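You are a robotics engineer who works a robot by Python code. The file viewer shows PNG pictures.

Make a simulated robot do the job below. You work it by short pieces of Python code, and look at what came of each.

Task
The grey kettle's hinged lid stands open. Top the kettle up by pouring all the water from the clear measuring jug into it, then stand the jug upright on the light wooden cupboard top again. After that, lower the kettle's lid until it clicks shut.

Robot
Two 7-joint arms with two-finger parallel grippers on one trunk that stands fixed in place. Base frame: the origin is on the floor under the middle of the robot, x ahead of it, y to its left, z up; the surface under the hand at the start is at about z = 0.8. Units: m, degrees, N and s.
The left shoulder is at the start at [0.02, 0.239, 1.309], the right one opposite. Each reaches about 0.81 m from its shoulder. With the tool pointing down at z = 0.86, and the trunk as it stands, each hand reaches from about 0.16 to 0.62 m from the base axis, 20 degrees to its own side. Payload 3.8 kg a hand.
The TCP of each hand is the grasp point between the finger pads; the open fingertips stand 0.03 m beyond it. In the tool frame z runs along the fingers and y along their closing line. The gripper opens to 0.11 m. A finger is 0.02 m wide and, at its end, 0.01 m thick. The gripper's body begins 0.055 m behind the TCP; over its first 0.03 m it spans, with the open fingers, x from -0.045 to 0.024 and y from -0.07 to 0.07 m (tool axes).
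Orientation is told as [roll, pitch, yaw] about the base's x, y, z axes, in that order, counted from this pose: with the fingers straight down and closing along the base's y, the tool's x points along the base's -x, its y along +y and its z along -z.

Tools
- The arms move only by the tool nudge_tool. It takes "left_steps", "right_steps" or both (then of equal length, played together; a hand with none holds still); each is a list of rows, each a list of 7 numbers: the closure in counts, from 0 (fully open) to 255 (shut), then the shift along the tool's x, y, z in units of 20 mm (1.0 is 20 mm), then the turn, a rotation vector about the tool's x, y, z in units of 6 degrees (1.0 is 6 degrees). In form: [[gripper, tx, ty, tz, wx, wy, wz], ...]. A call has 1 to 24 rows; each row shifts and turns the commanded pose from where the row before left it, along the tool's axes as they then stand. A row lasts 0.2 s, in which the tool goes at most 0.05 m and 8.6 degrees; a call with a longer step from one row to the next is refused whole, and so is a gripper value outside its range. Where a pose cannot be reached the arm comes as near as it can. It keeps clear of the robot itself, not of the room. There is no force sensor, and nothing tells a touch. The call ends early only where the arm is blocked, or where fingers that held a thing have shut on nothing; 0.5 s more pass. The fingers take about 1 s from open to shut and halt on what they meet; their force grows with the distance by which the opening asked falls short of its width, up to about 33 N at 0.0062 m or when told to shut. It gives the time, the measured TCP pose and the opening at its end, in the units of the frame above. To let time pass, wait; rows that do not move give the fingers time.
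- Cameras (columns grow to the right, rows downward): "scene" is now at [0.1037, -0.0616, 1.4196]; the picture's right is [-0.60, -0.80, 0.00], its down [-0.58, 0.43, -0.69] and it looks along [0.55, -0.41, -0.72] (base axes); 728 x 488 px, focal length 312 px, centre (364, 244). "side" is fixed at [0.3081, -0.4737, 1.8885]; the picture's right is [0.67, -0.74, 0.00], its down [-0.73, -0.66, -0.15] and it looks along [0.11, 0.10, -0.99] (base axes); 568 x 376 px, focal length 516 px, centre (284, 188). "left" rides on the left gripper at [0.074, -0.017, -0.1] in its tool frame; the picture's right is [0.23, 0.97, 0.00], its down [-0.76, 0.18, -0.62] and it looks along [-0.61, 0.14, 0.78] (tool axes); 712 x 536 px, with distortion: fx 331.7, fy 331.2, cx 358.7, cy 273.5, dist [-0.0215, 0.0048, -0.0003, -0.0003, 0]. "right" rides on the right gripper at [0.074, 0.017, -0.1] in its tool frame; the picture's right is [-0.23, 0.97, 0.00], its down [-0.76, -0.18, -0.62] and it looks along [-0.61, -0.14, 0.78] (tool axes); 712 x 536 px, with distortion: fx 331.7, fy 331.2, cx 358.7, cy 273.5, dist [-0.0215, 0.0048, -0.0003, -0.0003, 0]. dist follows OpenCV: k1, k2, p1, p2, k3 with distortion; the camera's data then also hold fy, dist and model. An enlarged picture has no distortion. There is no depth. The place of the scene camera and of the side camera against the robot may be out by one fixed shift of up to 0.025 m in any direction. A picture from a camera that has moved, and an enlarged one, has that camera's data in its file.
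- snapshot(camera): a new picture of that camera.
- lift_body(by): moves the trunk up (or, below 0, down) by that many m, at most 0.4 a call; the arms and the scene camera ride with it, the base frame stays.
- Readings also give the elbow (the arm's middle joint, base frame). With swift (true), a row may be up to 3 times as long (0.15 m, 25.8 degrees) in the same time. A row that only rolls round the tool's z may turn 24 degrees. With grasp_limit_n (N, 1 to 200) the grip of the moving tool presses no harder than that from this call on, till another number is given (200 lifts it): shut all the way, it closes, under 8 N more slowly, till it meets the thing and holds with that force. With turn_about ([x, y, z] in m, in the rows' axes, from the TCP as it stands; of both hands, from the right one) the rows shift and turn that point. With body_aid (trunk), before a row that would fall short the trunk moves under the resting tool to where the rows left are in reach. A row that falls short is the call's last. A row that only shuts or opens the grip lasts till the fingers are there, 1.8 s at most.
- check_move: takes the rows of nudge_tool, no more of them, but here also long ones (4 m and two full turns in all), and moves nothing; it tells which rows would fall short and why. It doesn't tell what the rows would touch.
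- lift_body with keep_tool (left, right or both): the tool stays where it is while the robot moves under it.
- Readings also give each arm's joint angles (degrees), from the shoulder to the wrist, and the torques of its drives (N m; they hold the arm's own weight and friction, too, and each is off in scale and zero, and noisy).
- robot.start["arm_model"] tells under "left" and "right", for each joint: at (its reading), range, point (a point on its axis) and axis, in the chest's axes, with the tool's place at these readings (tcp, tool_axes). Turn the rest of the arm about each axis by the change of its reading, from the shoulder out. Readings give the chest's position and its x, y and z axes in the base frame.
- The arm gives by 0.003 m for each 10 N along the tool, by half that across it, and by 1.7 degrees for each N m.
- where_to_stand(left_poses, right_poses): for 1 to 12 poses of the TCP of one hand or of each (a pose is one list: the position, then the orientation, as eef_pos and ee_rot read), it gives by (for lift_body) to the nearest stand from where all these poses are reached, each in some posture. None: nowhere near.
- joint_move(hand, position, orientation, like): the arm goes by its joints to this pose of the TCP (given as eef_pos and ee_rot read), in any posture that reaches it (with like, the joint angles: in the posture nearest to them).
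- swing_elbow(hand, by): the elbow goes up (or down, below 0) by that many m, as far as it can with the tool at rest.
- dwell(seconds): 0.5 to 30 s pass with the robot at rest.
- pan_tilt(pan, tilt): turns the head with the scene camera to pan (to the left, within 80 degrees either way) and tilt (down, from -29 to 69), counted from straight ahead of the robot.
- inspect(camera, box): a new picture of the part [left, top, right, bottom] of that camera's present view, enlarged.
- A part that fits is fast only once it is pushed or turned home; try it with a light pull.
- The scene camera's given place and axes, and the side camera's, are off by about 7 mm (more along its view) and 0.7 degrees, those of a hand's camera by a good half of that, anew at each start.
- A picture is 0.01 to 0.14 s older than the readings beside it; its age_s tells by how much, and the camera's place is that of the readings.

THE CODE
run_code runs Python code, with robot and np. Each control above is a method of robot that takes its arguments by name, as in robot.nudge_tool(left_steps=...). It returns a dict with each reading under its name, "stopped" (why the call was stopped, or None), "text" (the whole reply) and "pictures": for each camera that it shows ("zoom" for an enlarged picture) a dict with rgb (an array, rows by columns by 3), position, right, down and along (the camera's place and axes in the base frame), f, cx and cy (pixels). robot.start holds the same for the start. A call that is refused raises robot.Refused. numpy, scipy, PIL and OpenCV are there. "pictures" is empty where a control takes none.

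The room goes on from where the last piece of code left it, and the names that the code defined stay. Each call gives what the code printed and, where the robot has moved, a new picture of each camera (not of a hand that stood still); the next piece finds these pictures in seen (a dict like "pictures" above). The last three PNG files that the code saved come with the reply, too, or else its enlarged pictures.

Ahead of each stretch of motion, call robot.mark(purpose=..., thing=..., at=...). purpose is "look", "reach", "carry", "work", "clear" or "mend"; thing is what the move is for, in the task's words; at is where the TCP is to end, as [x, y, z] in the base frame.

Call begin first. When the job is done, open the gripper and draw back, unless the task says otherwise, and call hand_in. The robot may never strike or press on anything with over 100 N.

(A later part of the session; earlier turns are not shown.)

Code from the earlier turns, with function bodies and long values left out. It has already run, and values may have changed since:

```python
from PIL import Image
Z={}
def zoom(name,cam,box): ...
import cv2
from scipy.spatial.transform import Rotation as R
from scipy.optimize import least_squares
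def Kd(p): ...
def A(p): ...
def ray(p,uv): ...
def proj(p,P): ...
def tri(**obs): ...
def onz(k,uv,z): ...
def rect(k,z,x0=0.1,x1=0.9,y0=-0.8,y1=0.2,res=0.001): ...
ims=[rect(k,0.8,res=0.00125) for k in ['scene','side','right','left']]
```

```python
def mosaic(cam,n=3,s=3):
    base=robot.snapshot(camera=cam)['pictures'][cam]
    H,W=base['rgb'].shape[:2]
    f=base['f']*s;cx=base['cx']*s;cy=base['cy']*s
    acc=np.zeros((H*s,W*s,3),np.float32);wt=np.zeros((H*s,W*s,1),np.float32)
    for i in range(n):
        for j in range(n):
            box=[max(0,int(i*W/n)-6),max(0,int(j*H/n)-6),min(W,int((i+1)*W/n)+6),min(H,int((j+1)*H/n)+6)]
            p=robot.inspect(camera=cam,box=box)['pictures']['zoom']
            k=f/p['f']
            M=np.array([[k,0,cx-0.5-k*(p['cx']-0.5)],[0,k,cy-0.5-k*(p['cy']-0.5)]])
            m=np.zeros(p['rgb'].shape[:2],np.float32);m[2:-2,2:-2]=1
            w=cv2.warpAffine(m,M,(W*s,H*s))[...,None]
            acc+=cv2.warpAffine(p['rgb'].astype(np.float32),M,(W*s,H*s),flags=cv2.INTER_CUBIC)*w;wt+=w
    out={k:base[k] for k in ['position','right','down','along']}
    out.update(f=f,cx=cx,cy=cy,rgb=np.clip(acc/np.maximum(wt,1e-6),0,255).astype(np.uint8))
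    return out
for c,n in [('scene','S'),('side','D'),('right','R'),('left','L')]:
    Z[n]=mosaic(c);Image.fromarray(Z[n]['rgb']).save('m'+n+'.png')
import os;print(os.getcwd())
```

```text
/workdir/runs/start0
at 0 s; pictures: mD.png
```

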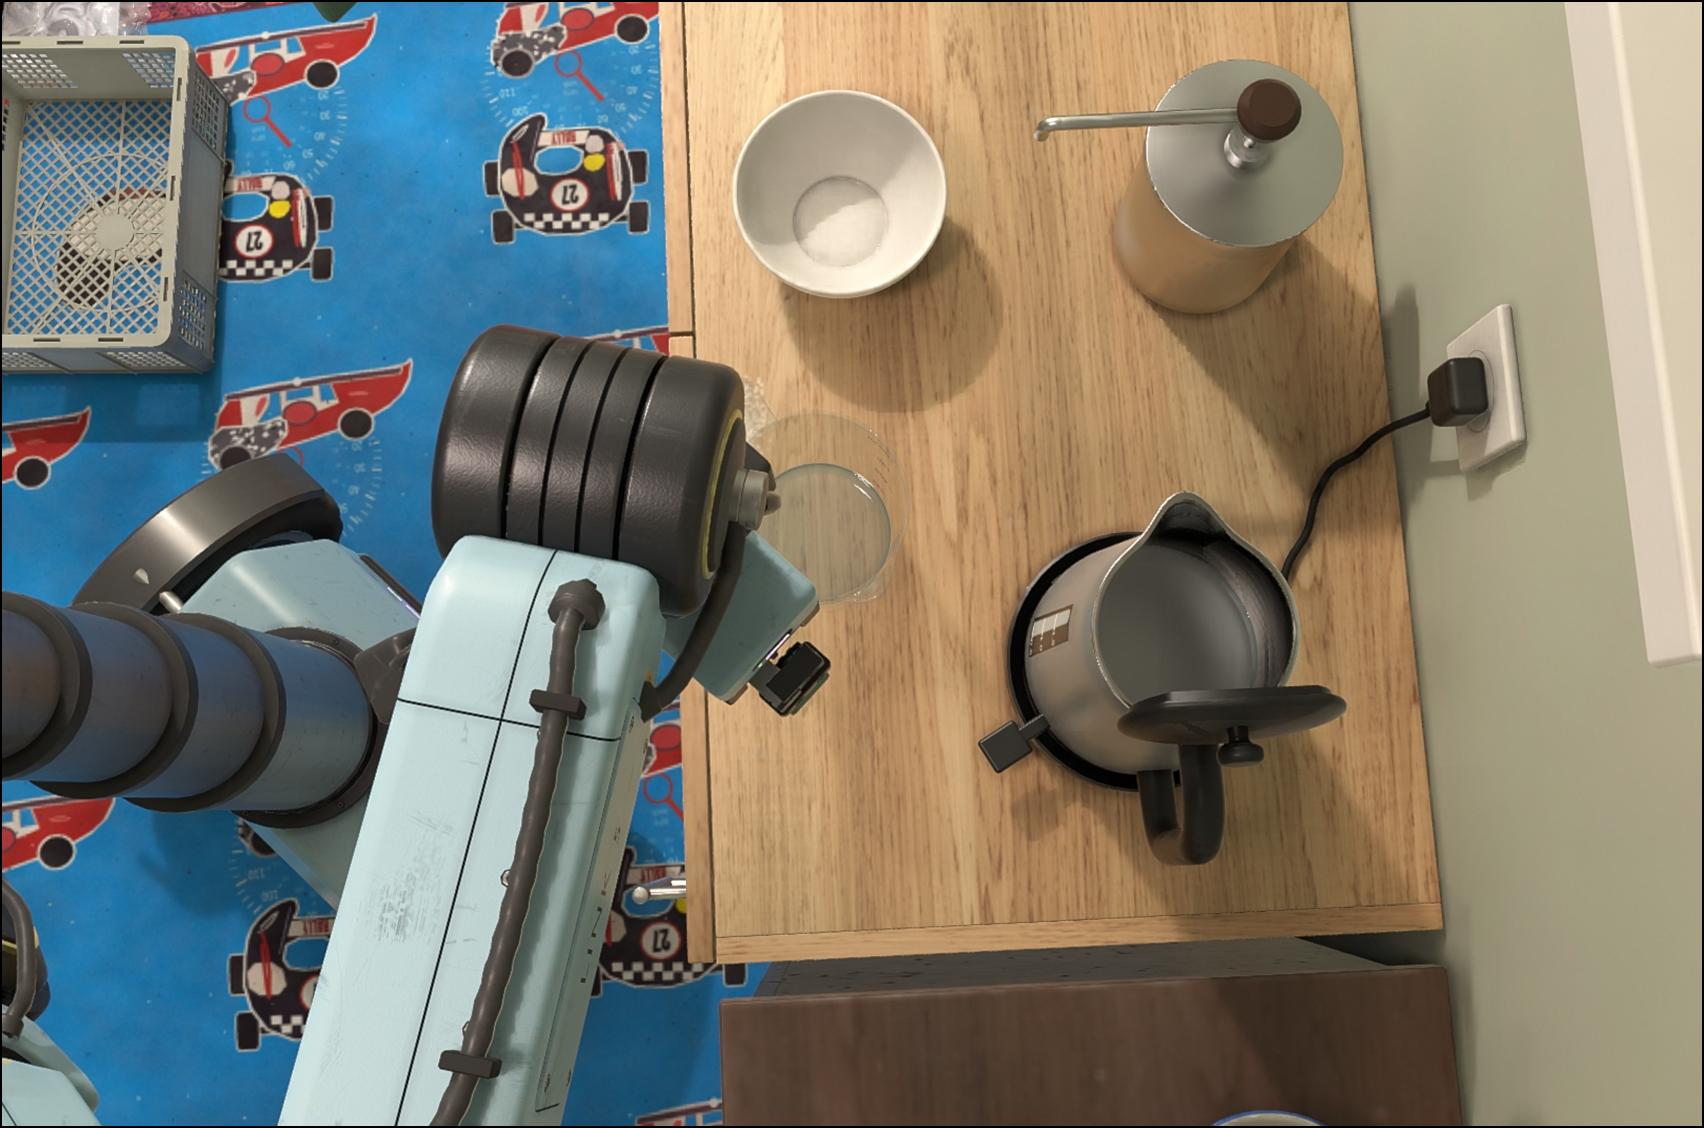

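View /workdir/runs/start0/mS.png

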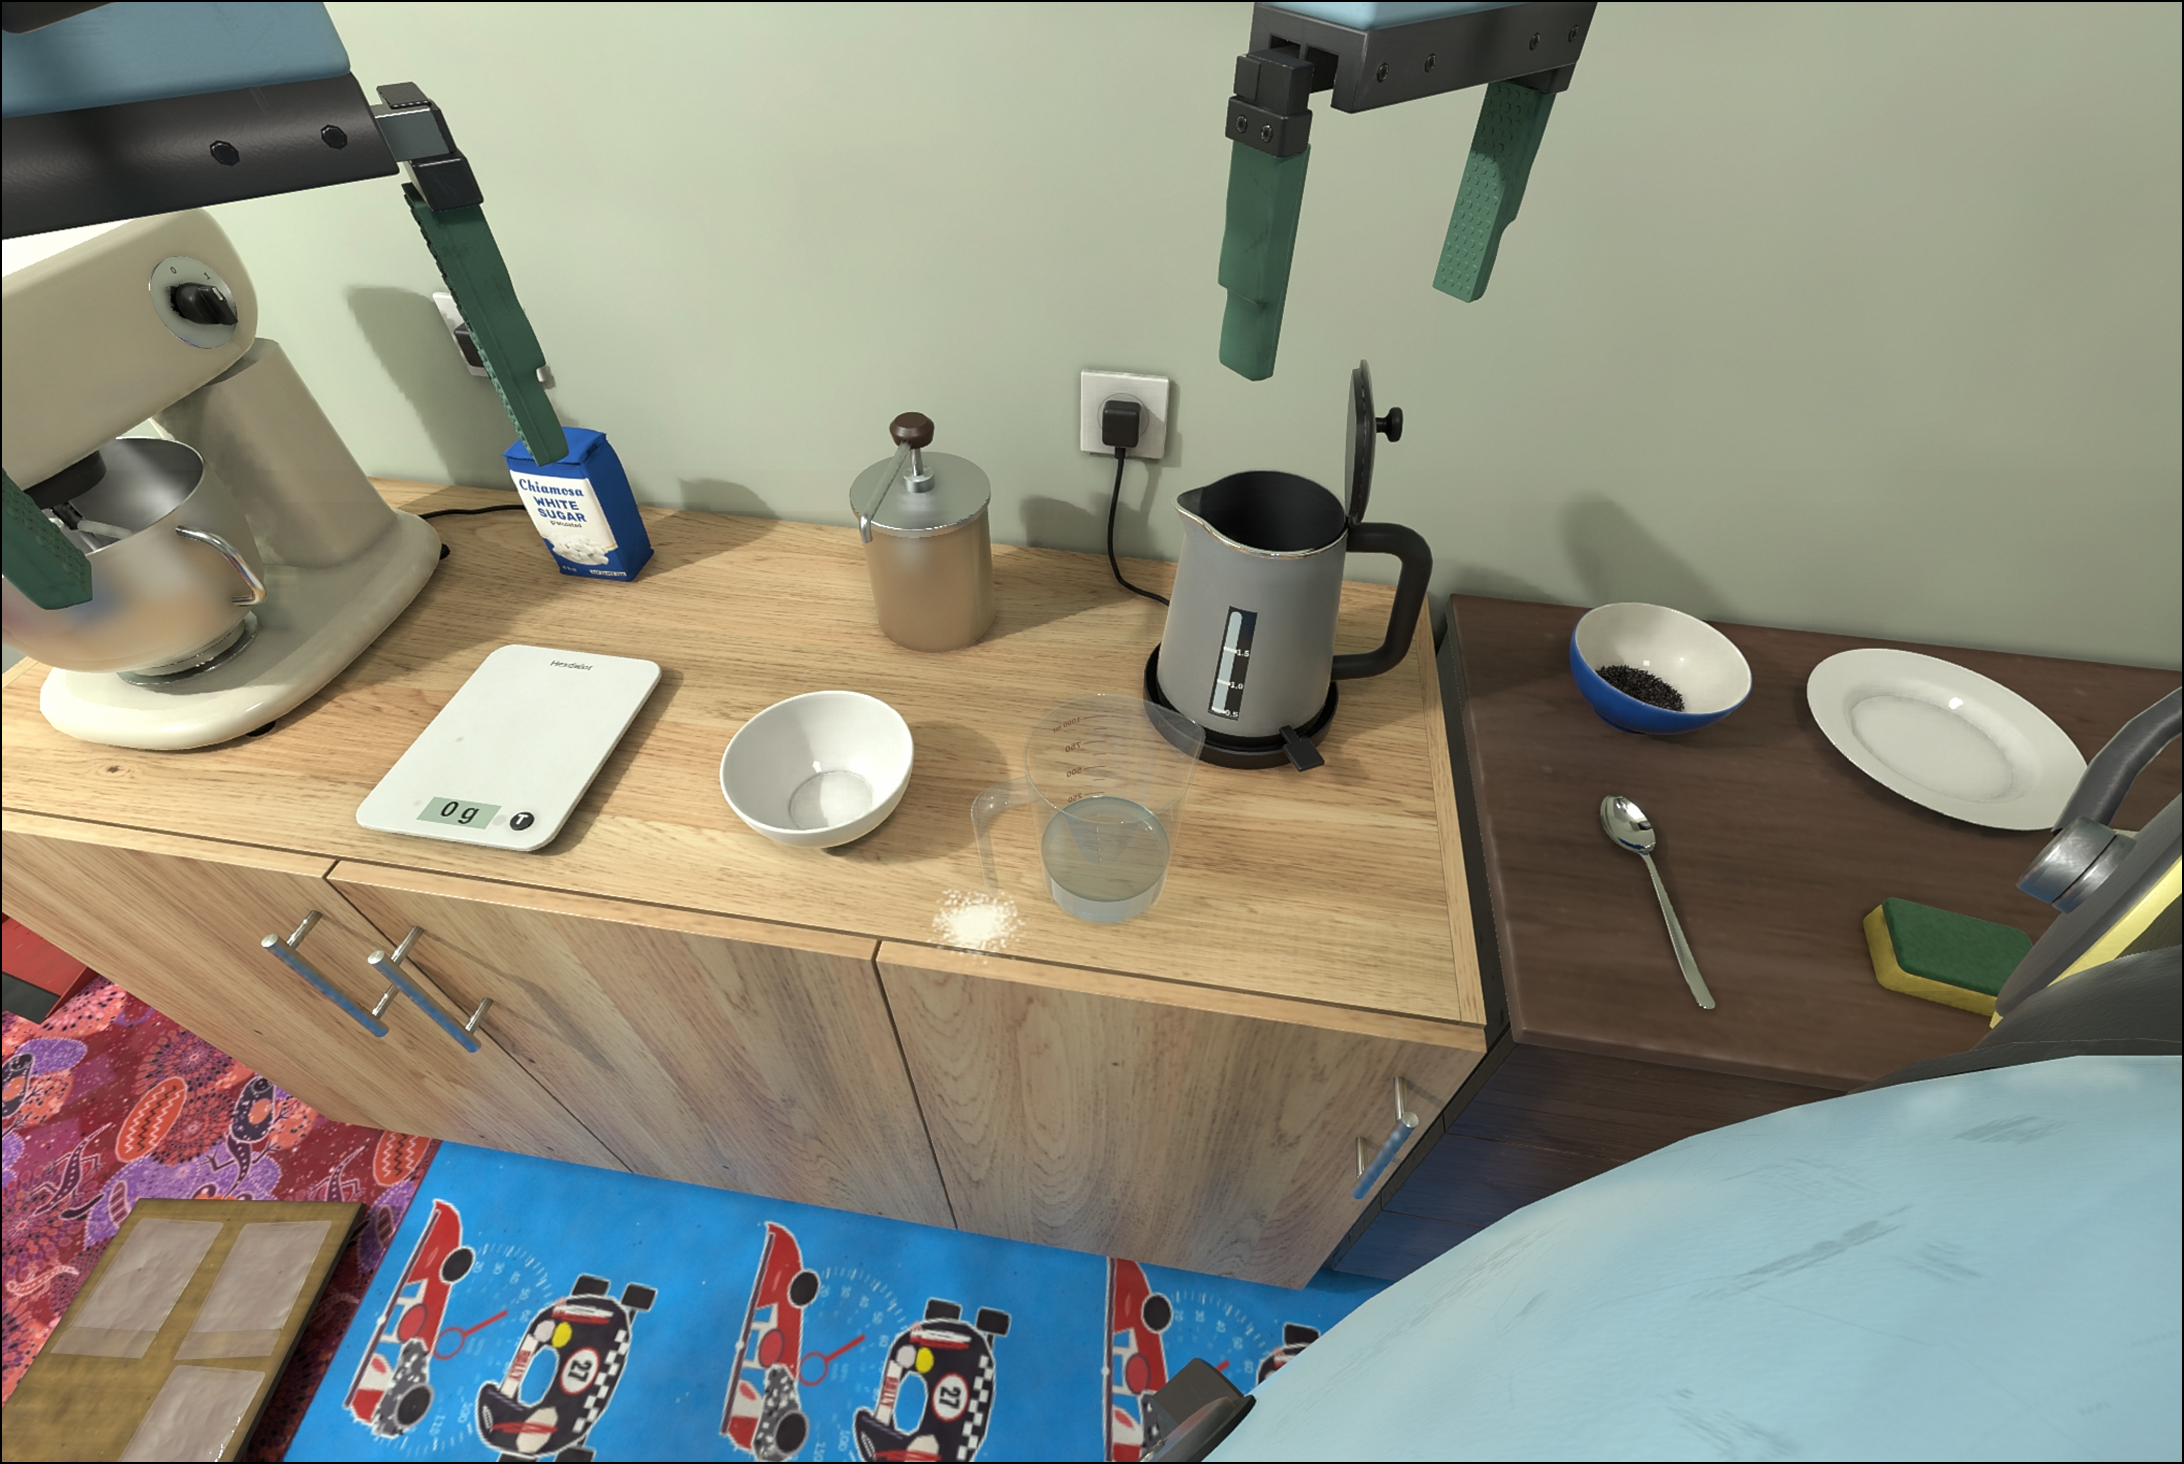

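View /workdir/runs/start0/mR.png

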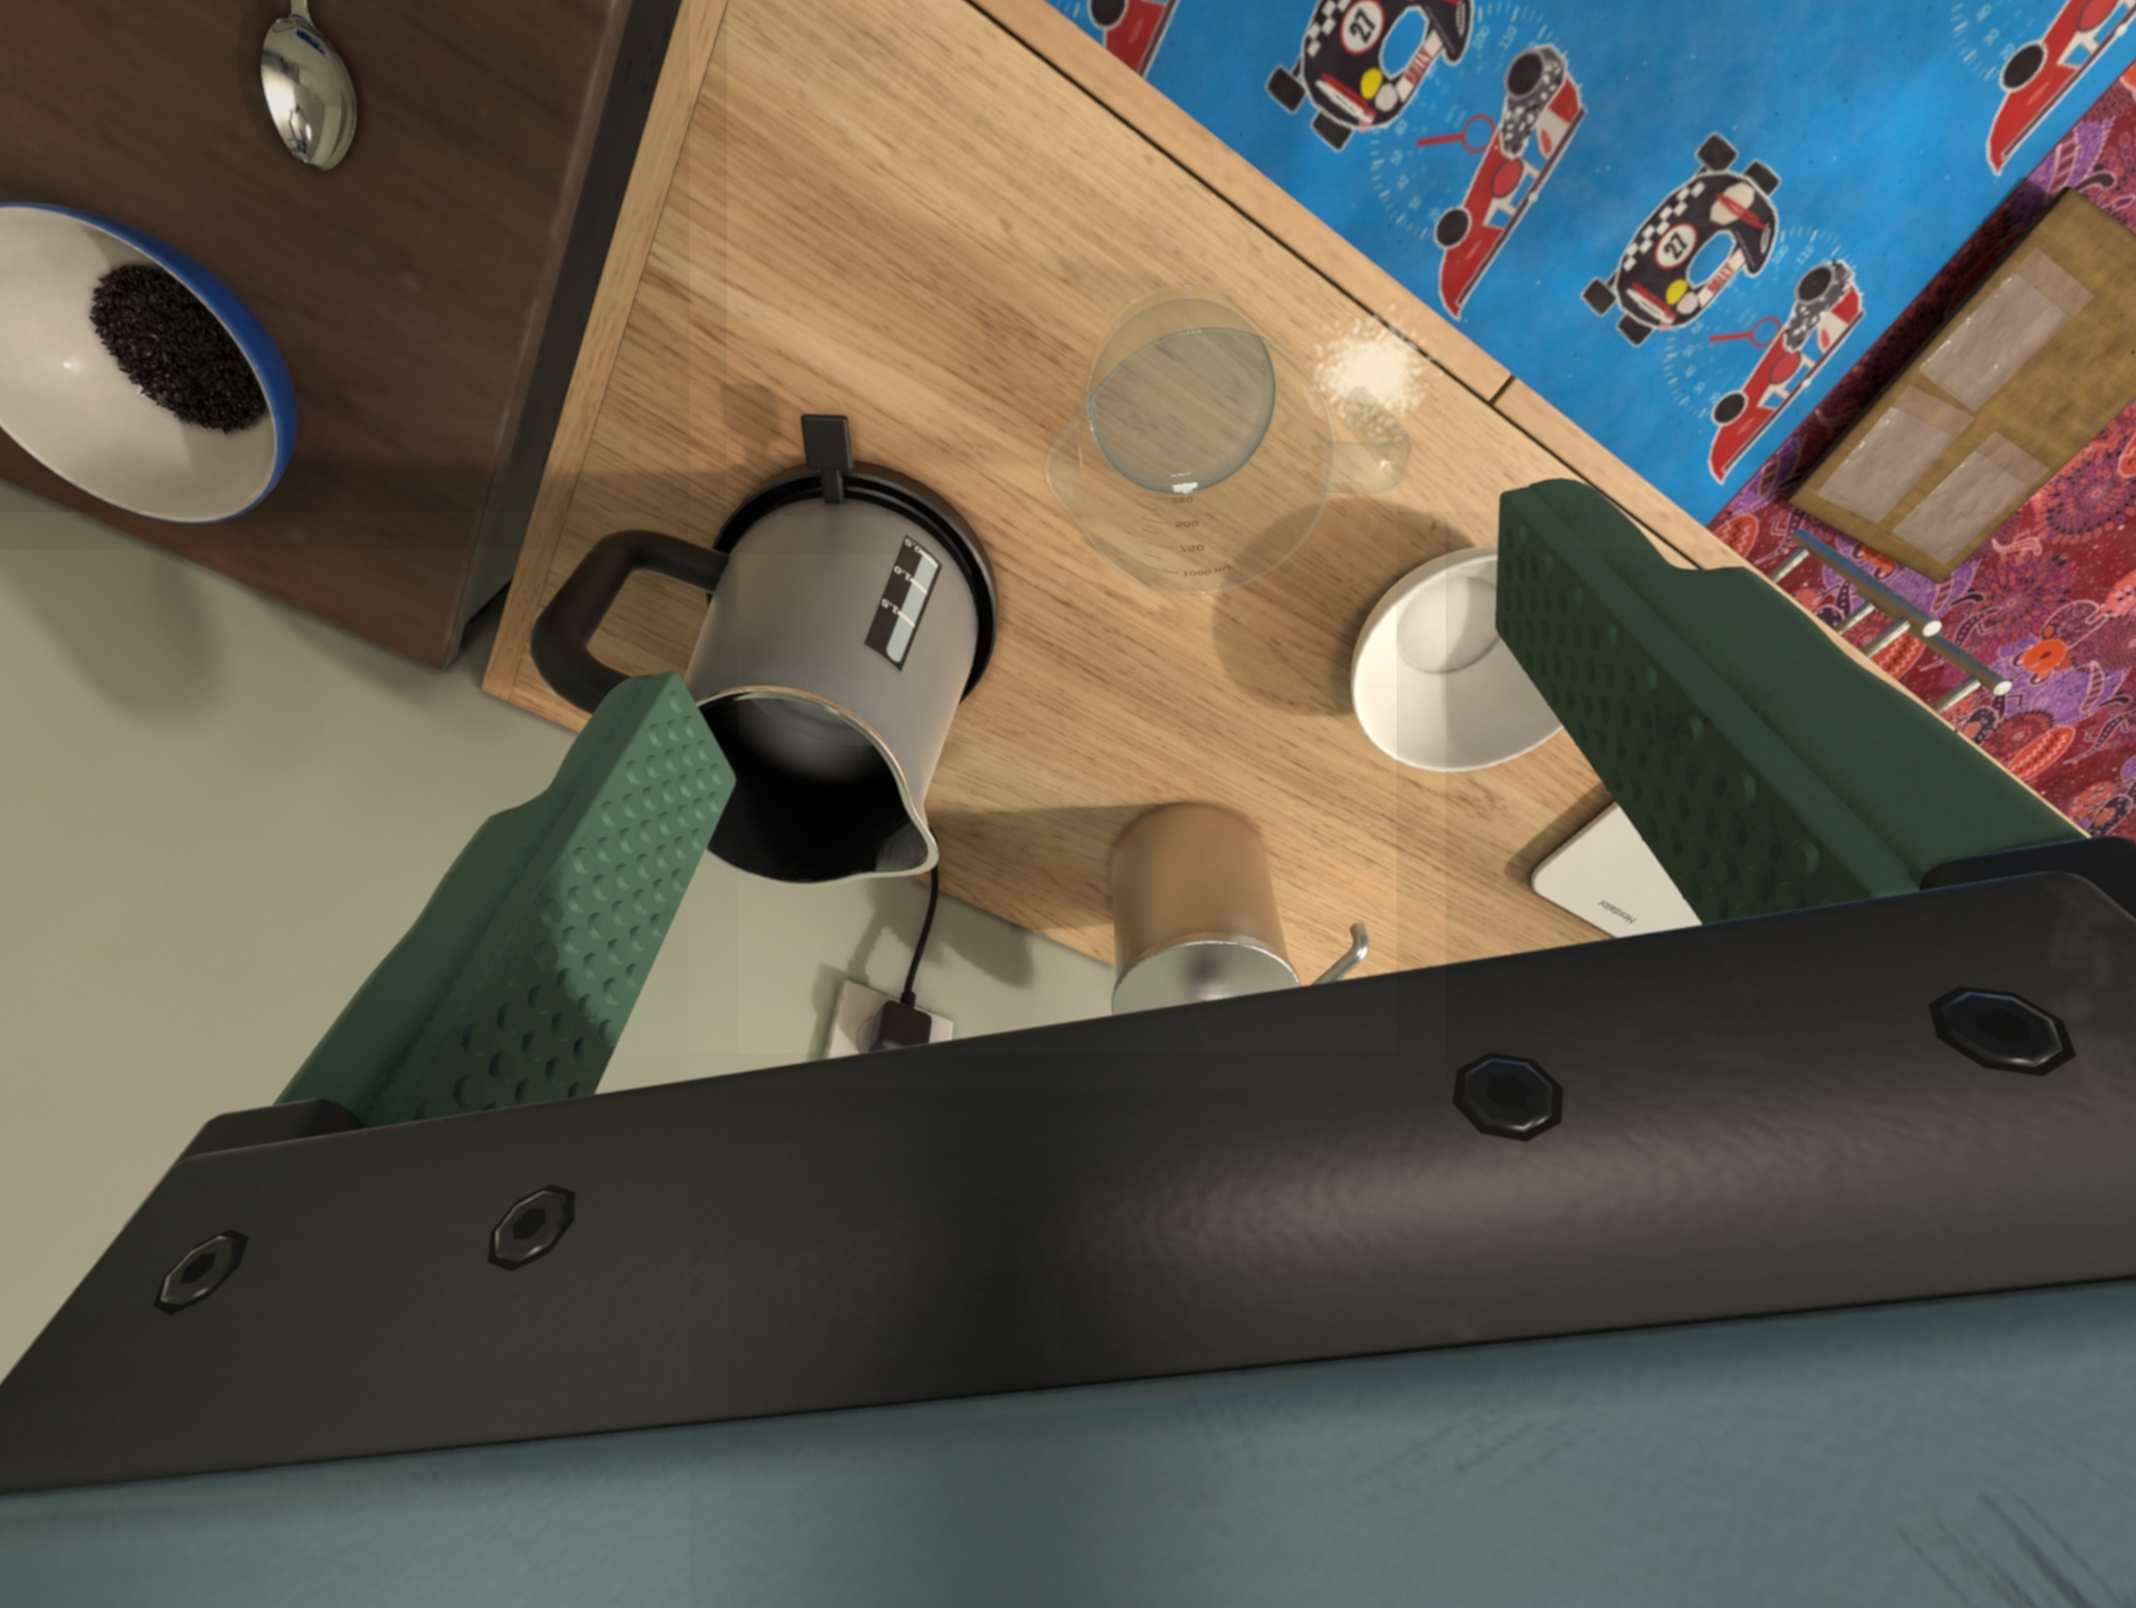

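View /workdir/runs/start0/mL.png

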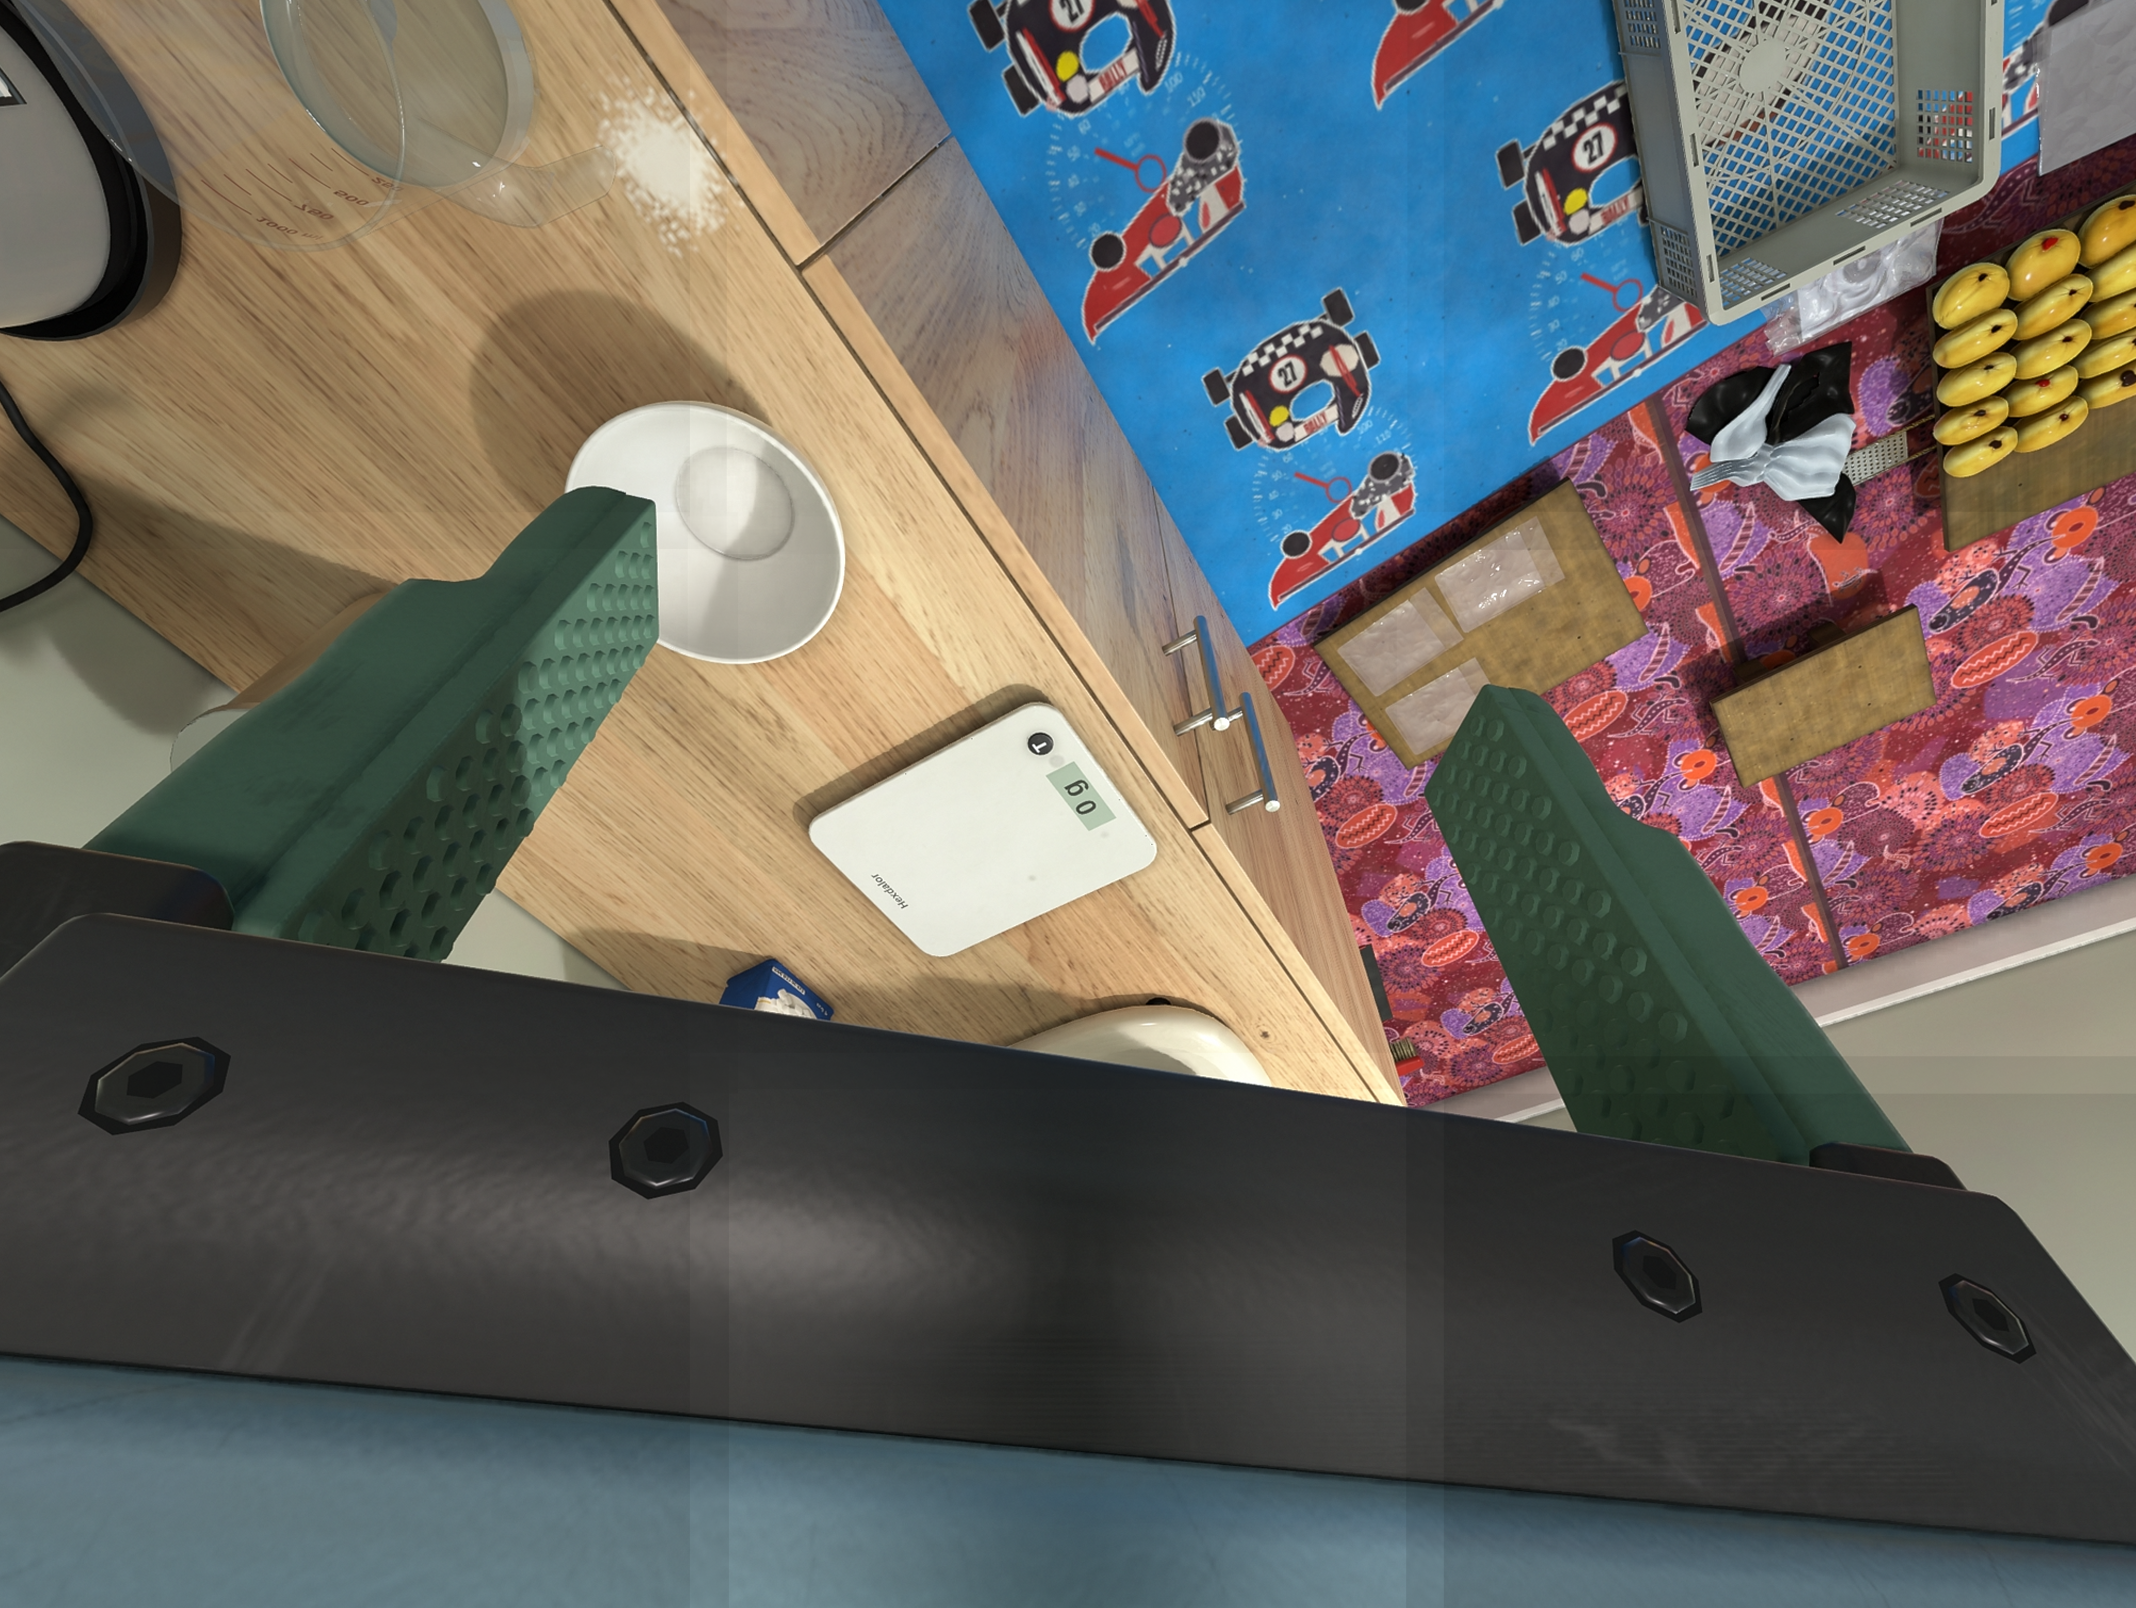

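```python
pts=[
('F',dict(S=(925,1359),R=(1371,83),L=(1067,64),D=(594,161))),
('F',dict(S=(562,1334),R=(1675,291),L=(1281,416))),
('F',dict(S=(804,1287),R=(1452,227),L=(1108,250),D=(632,28))),
('F',dict(S=(457,1264),R=(1729,407),L=(1296,544))),
('F',dict(S=(1156,1312),D=(357,423))),
('F',dict(R=(2022,66),L=(1569,363))),
('F',dict(L=(1575,201),D=(279,208))),
('T',dict(S=(879,941),R=(1492,402),L=(800,268),D=(693,335))),
('T',dict(S=(874,960),R=(1513,377),L=(826,248),D=(669,334))),
('T',dict(S=(337,861),L=(1190,828))),
('T',dict(S=(114,769),L=(1265,1034))),
('T',dict(R=(483,688),D=(1443,929))),
('T',dict(S=(1487,1052),D=(688,962))),
('',dict(S=(1449,594),R=(445,668),D=(1447,967))),
('',dict(S=(521,821),L=(1041,746))),
('',dict(S=(571,666),R=(1617,912),L=(889,891))),
('',dict(S=(376,958),R=(1932,628),L=(1221,723))),
('',dict(S=(269,941),R=(2002,687),L=(1272,805))),
('',dict(S=(1410,1119),D=(640,894))),
('',dict(S=(1161,458),R=(843,979),D=(1463,472))),
('',dict(S=(1177,501),R=(937,855),D=(1186,491))),
('',dict(S=(866,541),R=(1358,926),D=(1041,138))),
('',dict(s_jug=(370,108),r_jug=(288,429),l_jug=(75,302))),
('',dict(s_jug=(406,105),r_jug=(240,417),l_jug=(12,259))),
('',dict(s_jug=(371,182),r_jug=(279,367),l_jug=(178,268))),
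('',dict(s_ket=(374,445),d_ket=(124,245),r_ket=(403,30))),
('',dict(s_ket=(399,439),d_ket=(141,269),r_ket=(365,30))),
]
camof=lambda k:{'scene':'S','side':'D','right':'R','left':'L'}.get(k,k[0].upper())
Z0={k:dict(v) for k,v in Z.items()}
R0=np.diag([-1.,1,-1])
def rotm(rpy): return R.from_euler('xyz',rpy,degrees=True).as_matrix()@R0
def rpy(M): return R.from_matrix(M@R0).as_euler('xyz',degrees=True)
tcp0={'L':np.array([0.4216,-0.0077,1.3018]),'R':np.array([0.337,-0.3516,1.3005])}
def corr(p,d):
    q=dict(p);M=A(p);U,_,Vt=np.linalg.svd(M);M=U@Vt
    q['position']=p['position']+M@d[:3];M=M@R.from_rotvec(d[3:]).as_matrix()
    q['right'],q['down'],q['along']=M.T;return q
def gp(g):
    xs,zs,y1,y2,w,zt,yt=g
    return {'-2':[xs,-y2,zs],'-1':[xs,-y1,zs],'+1':[xs,y1,zs],'+2':[xs,y2,zs],'a-':[w,-yt,zt],'b-':[-w,-yt,zt],'a+':[w,yt,zt],'b+':[-w,yt,zt]}
gobs=[('R','R','-2',(201,1271)),('R','R','-1',(531,1227)),('R','R','+1',(1507,1096)),('R','R','+2',(2002,1030)),
('L','L','-2',(154,1085)),('L','L','-1',(665,1150)),('L','L','+1',(1657,1276)),('L','L','+2',(1987,1318)),
('S','R','+2',(1383,71)),('S','R','+1',(1431,63)),('S','R','-1',(1535,41)),('S','R','-2',(1573,33)),('S','L','-1',(224,153)),('S','L','-2',(334,136)),
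('L','L','a-',(657,502)),('L','L','b-',(658,637)),('L','L','a+',(1483,686)),('L','L','b+',(1425,795)),
('R','R','a-',(678,673)),('R','R','b-',(737,778)),('R','R','a+',(1500,493)),('R','R','b+',(1496,626)),
('S','R','b-',(1434,287)),('S','R','a-',(1470,302))]
P0=np.array([tri(**o)[0] for _,o in pts])
def res(x,show=False):
    d=dict(zip('SDRL',x[:24].reshape(4,6)));zt=x[24];g=x[25:32];P=x[32:].reshape(-1,3)
    C={k:corr(Z0[k],d[camof(k)]) for k in Z0};r=[]
    for (t,o),p in zip(pts,P):
        e=[(proj(C[k],p)[0]-uv)/1.5 for k,uv in o.items()];r+=e
        if t=='F': r.append([(p[2]-0.004)/0.005])
        if t=='T': r.append([(p[2]-zt)/0.001])
        if show: print(t,p,np.round(np.concatenate(e)*1.5,1))
    G=gp(g)
    for c,h,n,uv in gobs:
        e=(proj(C[c],tcp0[h]+R0@G[n])[0]-uv);r.append(e/3)
        if show: print(c,h,n,e.round(1))
    for c in 'SD': r.append(d[c]/np.array([.016]*3+[.012]*3))
    for c in 'RL': r.append(d[c]/np.array([.003]*3+[.006]*3))
    r.append([(g[5]-0.03)/0.001,(g[6]-0.055)/0.0005])
    return np.concatenate(r)
x0=np.r_[np.zeros(24),0.81,[0.024,-0.065,0.03,0.05,0.008,0.03,0.055],P0.ravel()]
s=least_squares(res,x0,loss='soft_l1',x_scale=0.01);res(s.x,True)
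DC=dict(zip('SDRL',s.x[:24].reshape(4,6)));print(DC,s.x[24:32],s.cost)
for k in Z0: Z[k]=corr(Z0[k],DC[camof(k)])
```

```text
F [ 0.3926 -0.0237  0.0063] [ -0.3  -0.1   0.9  -0.4   0.9   0.4  32.4 352.9]
F [0.6938 0.3399 0.0021] [ 0.   0.2  1.3  0.4 -1.6 -0.6]
F [0.5575 0.0658 0.0063] [ -0.1   0.6   1.5   0.1   0.5   0.4  33.3 342.7]
F [0.8585 0.4285 0.0034] [ 0.8  0.1  0.6  1.   0.4 -0.4]
F [ 0.1679 -0.1458  0.8594] [ -2.   -0.    0.2 226.2]
F [0.5424 0.6837 0.0032] [ 0.3  0.4 -0.2 -0.6]
F [0.3815 0.579  0.0024] [-13.4  -0.6  -2.4  -1.5]
T [ 0.4885 -0.1426  0.7961] [ 1.4  0.1 -1.5 -0.5  0.2  0.6 -1.2 -3.9]
T [ 0.4764 -0.1308  0.796 ] [-0.   0.9 -0.4 -2.2 -1.6  1.3 -0.3 -1.6]
T [0.8077 0.1756 0.796 ] [1.1 0.5 0.7 1. ]
T [1.0268 0.3158 0.796 ] [-0.5  0.7 -1.4  0.1]
T [ 0.5269 -0.8196  0.7956] [-1.6  0.8 -1.  -0.8]
T [ 0.159  -0.4477  0.7959] [ 0.1 -0.1 -0.1 -0.1]
 [ 0.5099 -0.8409  0.7887] [-0.4  1.7 -0.8  1.1 -0.4 -0.1]
 [0.7465 0.0443 0.8141] [-0.2  0.1 -0.2 -0. ]
 [ 0.9038 -0.0424  0.8195] [-0.1 -1.2 -0.3 -0.2  0.6 -0.4]
 [0.7342 0.1809 0.7542] [-0.  -0.6 -0.2 -0.2  0.6 -0.1]
 [0.8003 0.2468 0.7536] [ 0.4  0.1  0.1  0.4  0.5 -0.1]
 [ 0.1641 -0.3897  0.7502] [-0.3 -0.1 -0.1  0.3]
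 [ 0.7306 -0.6057  0.9283] [ 0.7 -0.1  1.9  0.2  0.3  0.7]
 [ 0.5757 -0.4801  1.0099] [-6.5  1.1 -0.4  2.8 -0.7  2.7]
 [ 0.6914 -0.271   0.9917] [ 1.6 -0.6  1.  -1.4  0.9 -0.7]
 [ 0.492  -0.3353  0.9228] [-0.4 -0.7 -0.3 -0.3  0.2 -0.2]
 [ 0.4845 -0.3531  0.9201] [ 0.2 -0.1  0.   1.2  0.4 -0.7]
 [ 0.4886 -0.3341  0.8681] [-0.6  0.2 -0.2 -0.3 -0.3  0.2]
 [ 0.4026 -0.4942  0.8413] [ 0.5 -0.   0.5 -1.1 -0.  -0.5]
 [ 0.3975 -0.5175  0.8385] [-0.6 -0.6  0.6 -0.7 -0.4 -1.3]
R R -2 [0.3 0.3]
R R -1 [ 0.5 -0. ]
R R +1 [ 0.3 -0.2]
R R +2 [-0.1 -0.6]
L L -2 [ 0.5 -1.1]
L L -1 [-0.8 -0.5]
L L +1 [-1.1  1. ]
L L +2 [0.5 1.7]
S R +2 [0.7 0.6]
S R +1 [ 0.5 -1.2]
S R -1 [ 1.  -0.8]
S R -2 [ 2.  -0.8]
S L -1 [-0.4  0.3]
S L -2 [0.4 0.9]
L L a- [-0.3  1.1]
L L b- [2.  0.1]
L L a+ [ 1.9 -0.5]
L L b+ [-0.6 -4. ]
R R a- [-0.2 -0.9]
R R b- [-0.7  0.4]
R R a+ [-0.1  1. ]
R R b+ [-0.5  1.7]
S R b- [-1.1 -0.9]
S R a- [-0.9 -0. ]
{'S': array([-0.0134, -0.005 , -0.015 , -0.0216,  0.0105, -0.0145]), 'D': array([-0.019 , -0.0197, -0.0009,  0.002 ,  0.0111, -0.0025]), 'R': array([-0.001 ,  0.0023,  0.0113,  0.0003,  0.0012, -0.0008]), 'L': array([-0.0009, -0.0001,  0.0124, -0.0037,  0.0044, -0.0043])} [ 0.7959  0.0232 -0.0643  0.0253  0.0462  0.0095  0.0298  0.0559] 870.7291915034447
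at 0 s; pictures: none, as the robot has not moved
```

```python
pts[0]=('F',dict(S=(925,1359),R=(1371,83),L=(1067,64)))
pts[1]=('F',dict(S=(562,1334),R=(1675,291),L=(1281,416),D=(594,161)))
pts[2]=('F',dict(S=(804,1287),R=(1452,227),L=(1108,250)))
pts[3]=('F',dict(S=(457,1264),R=(1729,407),L=(1296,544),D=(632,28)))
pts[4]=('F',dict(L=(1379,107),D=(411,361)))
pts[5]=('F',dict(R=(2022,66),L=(1569,363),D=(322,74)))
P0=np.array([tri(**o)[0] for _,o in pts])
x0=np.r_[s.x[:32],P0.ravel()]
s=least_squares(res,x0,loss='soft_l1',x_scale=0.01);res(s.x,True)
DC=dict(zip('SDRL',s.x[:24].reshape(4,6)));print(DC,s.x[24:32],s.cost,s.status)
for k in Z0: Z[k]=corr(Z0[k],DC[camof(k)])
```

```text
F [ 0.3934 -0.0244  0.0049] [ 0.1  0.  -0.4 -0.2  0.3  0.3]
F [0.6948 0.3401 0.0023] [-0.2  0.2  1.   0.5 -1.7 -0.3 -0.2  0.3]
F [0.5585 0.0652 0.0046] [ 0.5  0.6  0.2  0.2 -0.2  0.3]
F [0.8599 0.429  0.0034] [ 0.4  0.1  0.4  1.1  0.4 -0.  -0.2  0.6]
F [0.3482 0.3282 0.0031] [-0.5 -0.5 -0.2 -0.8]
F [0.5434 0.6842 0.0034] [ 0.2  0.4 -0.1 -0.2 -0.2  0.3]
F [0.3785 0.5945 0.0042] [ 0.3 -0.2  0.5 -0.1]
T [ 0.4882 -0.1424  0.7984] [ 1.  -0.3 -0.3 -0.7 -0.   0.4 -0.4 -1.4]
T [ 0.4763 -0.1306  0.7984] [-0.6  0.4  0.9 -2.1 -1.7  1.4  0.7  0.8]
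T [0.8062 0.175  0.7985] [1.  0.2 0.8 0.7]
T [1.0248 0.315  0.7985] [-0.5  0.5 -1.2 -0. ]
T [ 0.5256 -0.8163  0.7984] [-0.3 -0.1  0.  -0.3]
T [ 0.1592 -0.4464  0.7985] [-0.1  0.1  0.1  0.1]
 [ 0.5078 -0.8356  0.7949] [-0.1  0.9 -0.3  0.9 -0.3  0.1]
 [0.7465 0.0443 0.815 ] [-0.2  0.1 -0.2 -0. ]
 [ 0.904  -0.0424  0.8205] [-0.1 -1.2 -0.3 -0.3  0.6 -0.3]
 [0.7343 0.1808 0.7552] [-0.1 -0.8 -0.3 -0.4  0.6 -0. ]
 [0.8004 0.2468 0.7545] [ 0.3 -0.1 -0.   0.2  0.5 -0. ]
 [ 0.1642 -0.3877  0.7551] [-0.4 -0.1 -0.1  0.4]
 [ 0.7295 -0.6053  0.93  ] [ 1.4 -0.1  1.6  0.   0.3  0.3]
 [ 0.578  -0.4812  1.0087] [-7.3  1.5 -0.7  4.  -0.9  1.5]
 [ 0.6939 -0.2713  0.9906] [ 1.  -0.3 -0.1 -0.7 -0.  -1.3]
 [ 0.4921 -0.3352  0.9236] [-0.5 -0.6 -0.3 -0.2  0.1 -0.2]
 [ 0.4846 -0.353   0.9208] [ 0.2  0.1  0.1  1.3  0.3 -0.7]
 [ 0.4887 -0.334   0.8689] [-0.7  0.4 -0.1 -0.3 -0.4  0.2]
 [ 0.4026 -0.4937  0.8428] [ 0.5 -0.1  0.5 -0.5  0.3 -0.4]
 [ 0.3975 -0.5168  0.8402] [-0.7 -0.7  0.6 -0.2 -0.1 -1.2]
R R -2 [0.2 0.6]
R R -1 [0.4 0.1]
R R +1 [ 0.2 -0.2]
R R +2 [-0.1 -0.8]
L L -2 [ 0.6 -1.2]
L L -1 [-0.7 -0.6]
L L +1 [-1.   1.1]
L L +2 [0.4 1.7]
S R +2 [0.2 0.7]
S R +1 [ 0.2 -1.2]
S R -1 [ 1.  -0.7]
S R -2 [ 2.  -0.8]
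S L -1 [-0.6  0.1]
S L -2 [0.4 0.8]
L L a- [-0.4  1.1]
L L b- [2.  0.1]
L L a+ [ 1.9 -0.4]
L L b+ [-0.7 -3.9]
R R a- [-0.3 -0.8]
R R b- [-0.8  0.5]
R R a+ [-0.2  0.9]
R R b+ [-0.6  1.6]
S R b- [-1.3 -0.4]
S R a- [-1.   0.5]
{'S': array([-0.013 , -0.0051, -0.0153, -0.0208,  0.0099, -0.0147]), 'D': array([-0.0038, -0.0165, -0.0027,  0.0062, -0.0034,  0.0003]), 'R': array([-0.0011,  0.0024,  0.0108, -0.0003,  0.0013, -0.0005]), 'L': array([-0.0009,  0.    ,  0.0118, -0.0043,  0.0044, -0.0045])} [ 0.7985  0.0234 -0.0648  0.0254  0.0463  0.0095  0.0296  0.056 ] 31.039714405657183 2
at 0 s; pictures: none, as the robot has not moved
```

```python
def fitcircle(obs,x0,fixz=None):
    def f(x):
        z=x[2] if fixz is None else fixz
        return np.array([np.linalg.norm(onz(k,uv,z)[:2]-x[:2])-x[3] for k,l in obs.items() for uv in l])
    s=least_squares(f,x0);return s.x,np.round(f(s.x)*1000,1)
print('jug rim',fitcircle(dict(s_jug=[(281,160),(300,114),(350,80),(400,72),(300,218),(350,253),(410,264),(470,251)],r_jug=[(488,280),(460,183),(400,131),(320,119),(240,143),(320,456),(400,434),(460,374),(240,440)],l_jug=[(272,200),(255,100),(225,330),(150,350),(60,332)],d_jug=[(270,63),(340,86),(390,180),(200,88)]),[.43,-.31,.95,.06]))
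print('water',fitcircle(dict(s_jug=[(307,300),(400,224),(497,305),(400,380),(340,360),(470,357)],r_jug=[(411,205),(290,329),(176,215),(300,83)],l_jug=[(404,150),(86,20),(130,150),(300,267)],d_jug=[(280,129),(367,215)]),[.43,-.31,.83,.05]))
print('bottom',fitcircle(dict(s_jug=[(400,411),(325,378),(475,383)],r_jug=[(295,65),(220,92),(360,90)],l_jug=[(441,140),(425,60),(425,225)]),[.43,-.31,.8,.05],0.8))
print('kettle rim outer',fitcircle(dict(s_lid=[(290,252),(380,274),(430,311),(320,431),(240,416),(400,417),(440,386),(220,261)],d_ket=[(219,155),(226,115),(392,150),(380,110),(230,195),(386,190)],r_ket=[(330,268),(400,285),(445,330),(360,443),(300,428)]),[.53,-.54,1.0,.07]))
print('kettle base',fitcircle(dict(s_ket=[(215,360),(411,372)],d_ket=[(147,170),(165,112),(210,76),(200,268)],r_ket=[(539,205),(500,115),(330,90)]),[.53,-.54,.81,.09],0.815))
print('jspout',tri(s_jug=(548,125),r_jug=(118,297),d_jug=(353,299)))
print('handle end',tri(s_han=(305,376),r_jug=(515,197),l_jug=(538,240)))
print('lid knob',tri(s_lid=(557,162),d_ket=(343,256)))
print('lid top',tri(s_lid=(484,30),d_ket=(355,203)))
print('lid hinge',onz('s_lid',(462,362),1.012))
print('bowl',fitcircle(dict(D=[(734,192),(946,192),(840,90),(840,297)],S=[(721,772),(913,750),(830,691),(800,833)],L=[(680,401),(845,560),(745,663)]),[.6,-.18,.86,.07]))
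print('frother',fitcircle(dict(D=[(1146,150),(1343,155),(1240,60),(1245,245)],S=[(851,495),(990,490),(920,530)],R=[(1210,942)]),[.7,-.38,.96,.07]), tri(S=(912,425),D=(1270,108)))
```

```text
jug rim (array([ 0.4362, -0.3162,  0.9466,  0.0595]), array([-0.4, -0.2,  0.2, -0.5,  0.2,  0.2, -0.1, -1. , -0.5, -0.3,  0.5,  0.2,  1. ,  0.1,  1.5,  0.5, -0.6, -0.6,  0.3,  1. ,  0.1,  0.2, -0.1,
       -0.7, -0.2, -1. ]))
water (array([ 0.4363, -0.3168,  0.8378,  0.05  ]), array([-0.2, -0.9, -0.1,  0.5,  0.3,  0. , -0.1,  0.1, -0.7, -0.6, -0.1,  0.5,  1.2,  0.1,  0.1, -0.2]))
bottom (array([ 0.438 , -0.3187,  0.8   ,  0.05  ]), array([-2. , -0.4, -0.4,  1.1, -0.1,  1.7, -1.1,  0.6,  0.6]))
kettle rim outer (array([ 0.5199, -0.5379,  1.0113,  0.0591]), array([ 0.9, -0. , -1.6,  0.2, -0.8, -0.2, -1.2, -1. ,  0.3,  0.2,  0.1,  0.2,  1.4,  1. ,  0.1,  0.9, -1. , -0.4,  0.7]))
kettle base (array([ 0.5207, -0.5372,  0.81  ,  0.0903]), array([-1.2,  0.7, -0.3,  1.1,  1.2, -0.4, -0.8, -0. , -0.4]))
jspout (array([ 0.4189, -0.3866,  0.9434]), [np.float64(1.4), np.float64(0.7), np.float64(0.7)])
handle end (array([ 0.4554, -0.2243,  0.8314]), [np.float64(0.7), np.float64(2.0), np.float64(2.4)])
lid knob (array([ 0.4657, -0.5902,  1.0937]), [np.float64(1.5), np.float64(1.5)])
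lid top (array([ 0.4882, -0.5669,  1.1379]), [np.float64(1.5), np.float64(1.5)])
lid hinge [ 0.4714 -0.5767  1.012 ]
bowl (array([ 0.6202, -0.1693,  0.8693,  0.0746]), array([-0.9, -0.9,  0.8,  1.2, -0.4, -0.4, -0.4, -0.6,  0.6,  0.4,  0.7]))
frother (array([ 0.7901, -0.3672,  0.9508,  0.0628]), array([ 0.6, -0. ,  0.7, -1. , -1.1,  1.1,  1. , -1.2])) (array([ 0.7893, -0.3669,  1.0149]), [np.float64(0.7), np.float64(0.7)])
at 0 s; pictures: none, as the robot has not moved
```

```python
JC=np.array([0.4362,-0.3165,0.7995]);KC=np.array([0.520,-0.5378,1.011])
def az(a): return np.array([np.cos(np.radians(a)),np.sin(np.radians(a)),0])
UP=np.array([0,0,1.])
def planeview(k,o,u,v,ur,vr,res=0.00025,grid=0.01,gain=1):
    us=np.arange(ur[0],ur[1],res);vs=np.arange(vr[1],vr[0],-res)
    U,V=np.meshgrid(us,vs);P=o+U[...,None]*u+V[...,None]*v
    uv=proj(Z[k],P.reshape(-1,3)).reshape(*U.shape,2).astype(np.float32)-0.5
    im=cv2.remap(Z[k]['rgb'],uv[...,0],uv[...,1],cv2.INTER_CUBIC)
    if gain!=1:
        b=cv2.GaussianBlur(im,(0,0),25).astype(float);im=np.clip(b+(im-b)*gain,0,255).astype(np.uint8)
    for a in np.arange(np.ceil(ur[0]/grid),ur[1]/grid):
        for b in np.arange(np.ceil(vr[0]/grid),vr[1]/grid):
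            x,y=int((a*grid-ur[0])/res),int((vr[1]-b*grid)/res);cv2.circle(im,(x,y),1,(255,0,0),-1)
            if a==np.ceil(ur[0]/grid): cv2.putText(im,'%d'%round(b*grid*1000),(2,y+4),0,0.4,(0,0,255),1)
        if a%2==0: cv2.putText(im,'%d'%round(a*grid*1000),(x-10,12),0,0.4,(0,0,255),1)
    return im
a=planeview('s_jug',JC*[1,1,0],az(-103),UP,(-0.12,0.09),(0.79,0.97),gain=2)
b=planeview('r_jug',JC*[1,1,0]+UP*0.927,az(-103),az(-13),(-0.12,0.09),(-0.09,0.09),gain=2)
Image.fromarray(np.hstack([a[:720],b[:720]])).save('a.png')
a=planeview('s_lid',KC*[1,1,0],az(-135),UP,(-0.1,0.13),(0.97,1.16))
b=planeview('d_ket',KC*[1,1,0]+UP*1.075,az(-135),az(-45),(-0.1,0.13),(-0.095,0.095))
Image.fromarray(np.hstack([a[:760],b[:760]])).save('b.png')
```

```text
at 0 s; pictures: a.png, b.png
```

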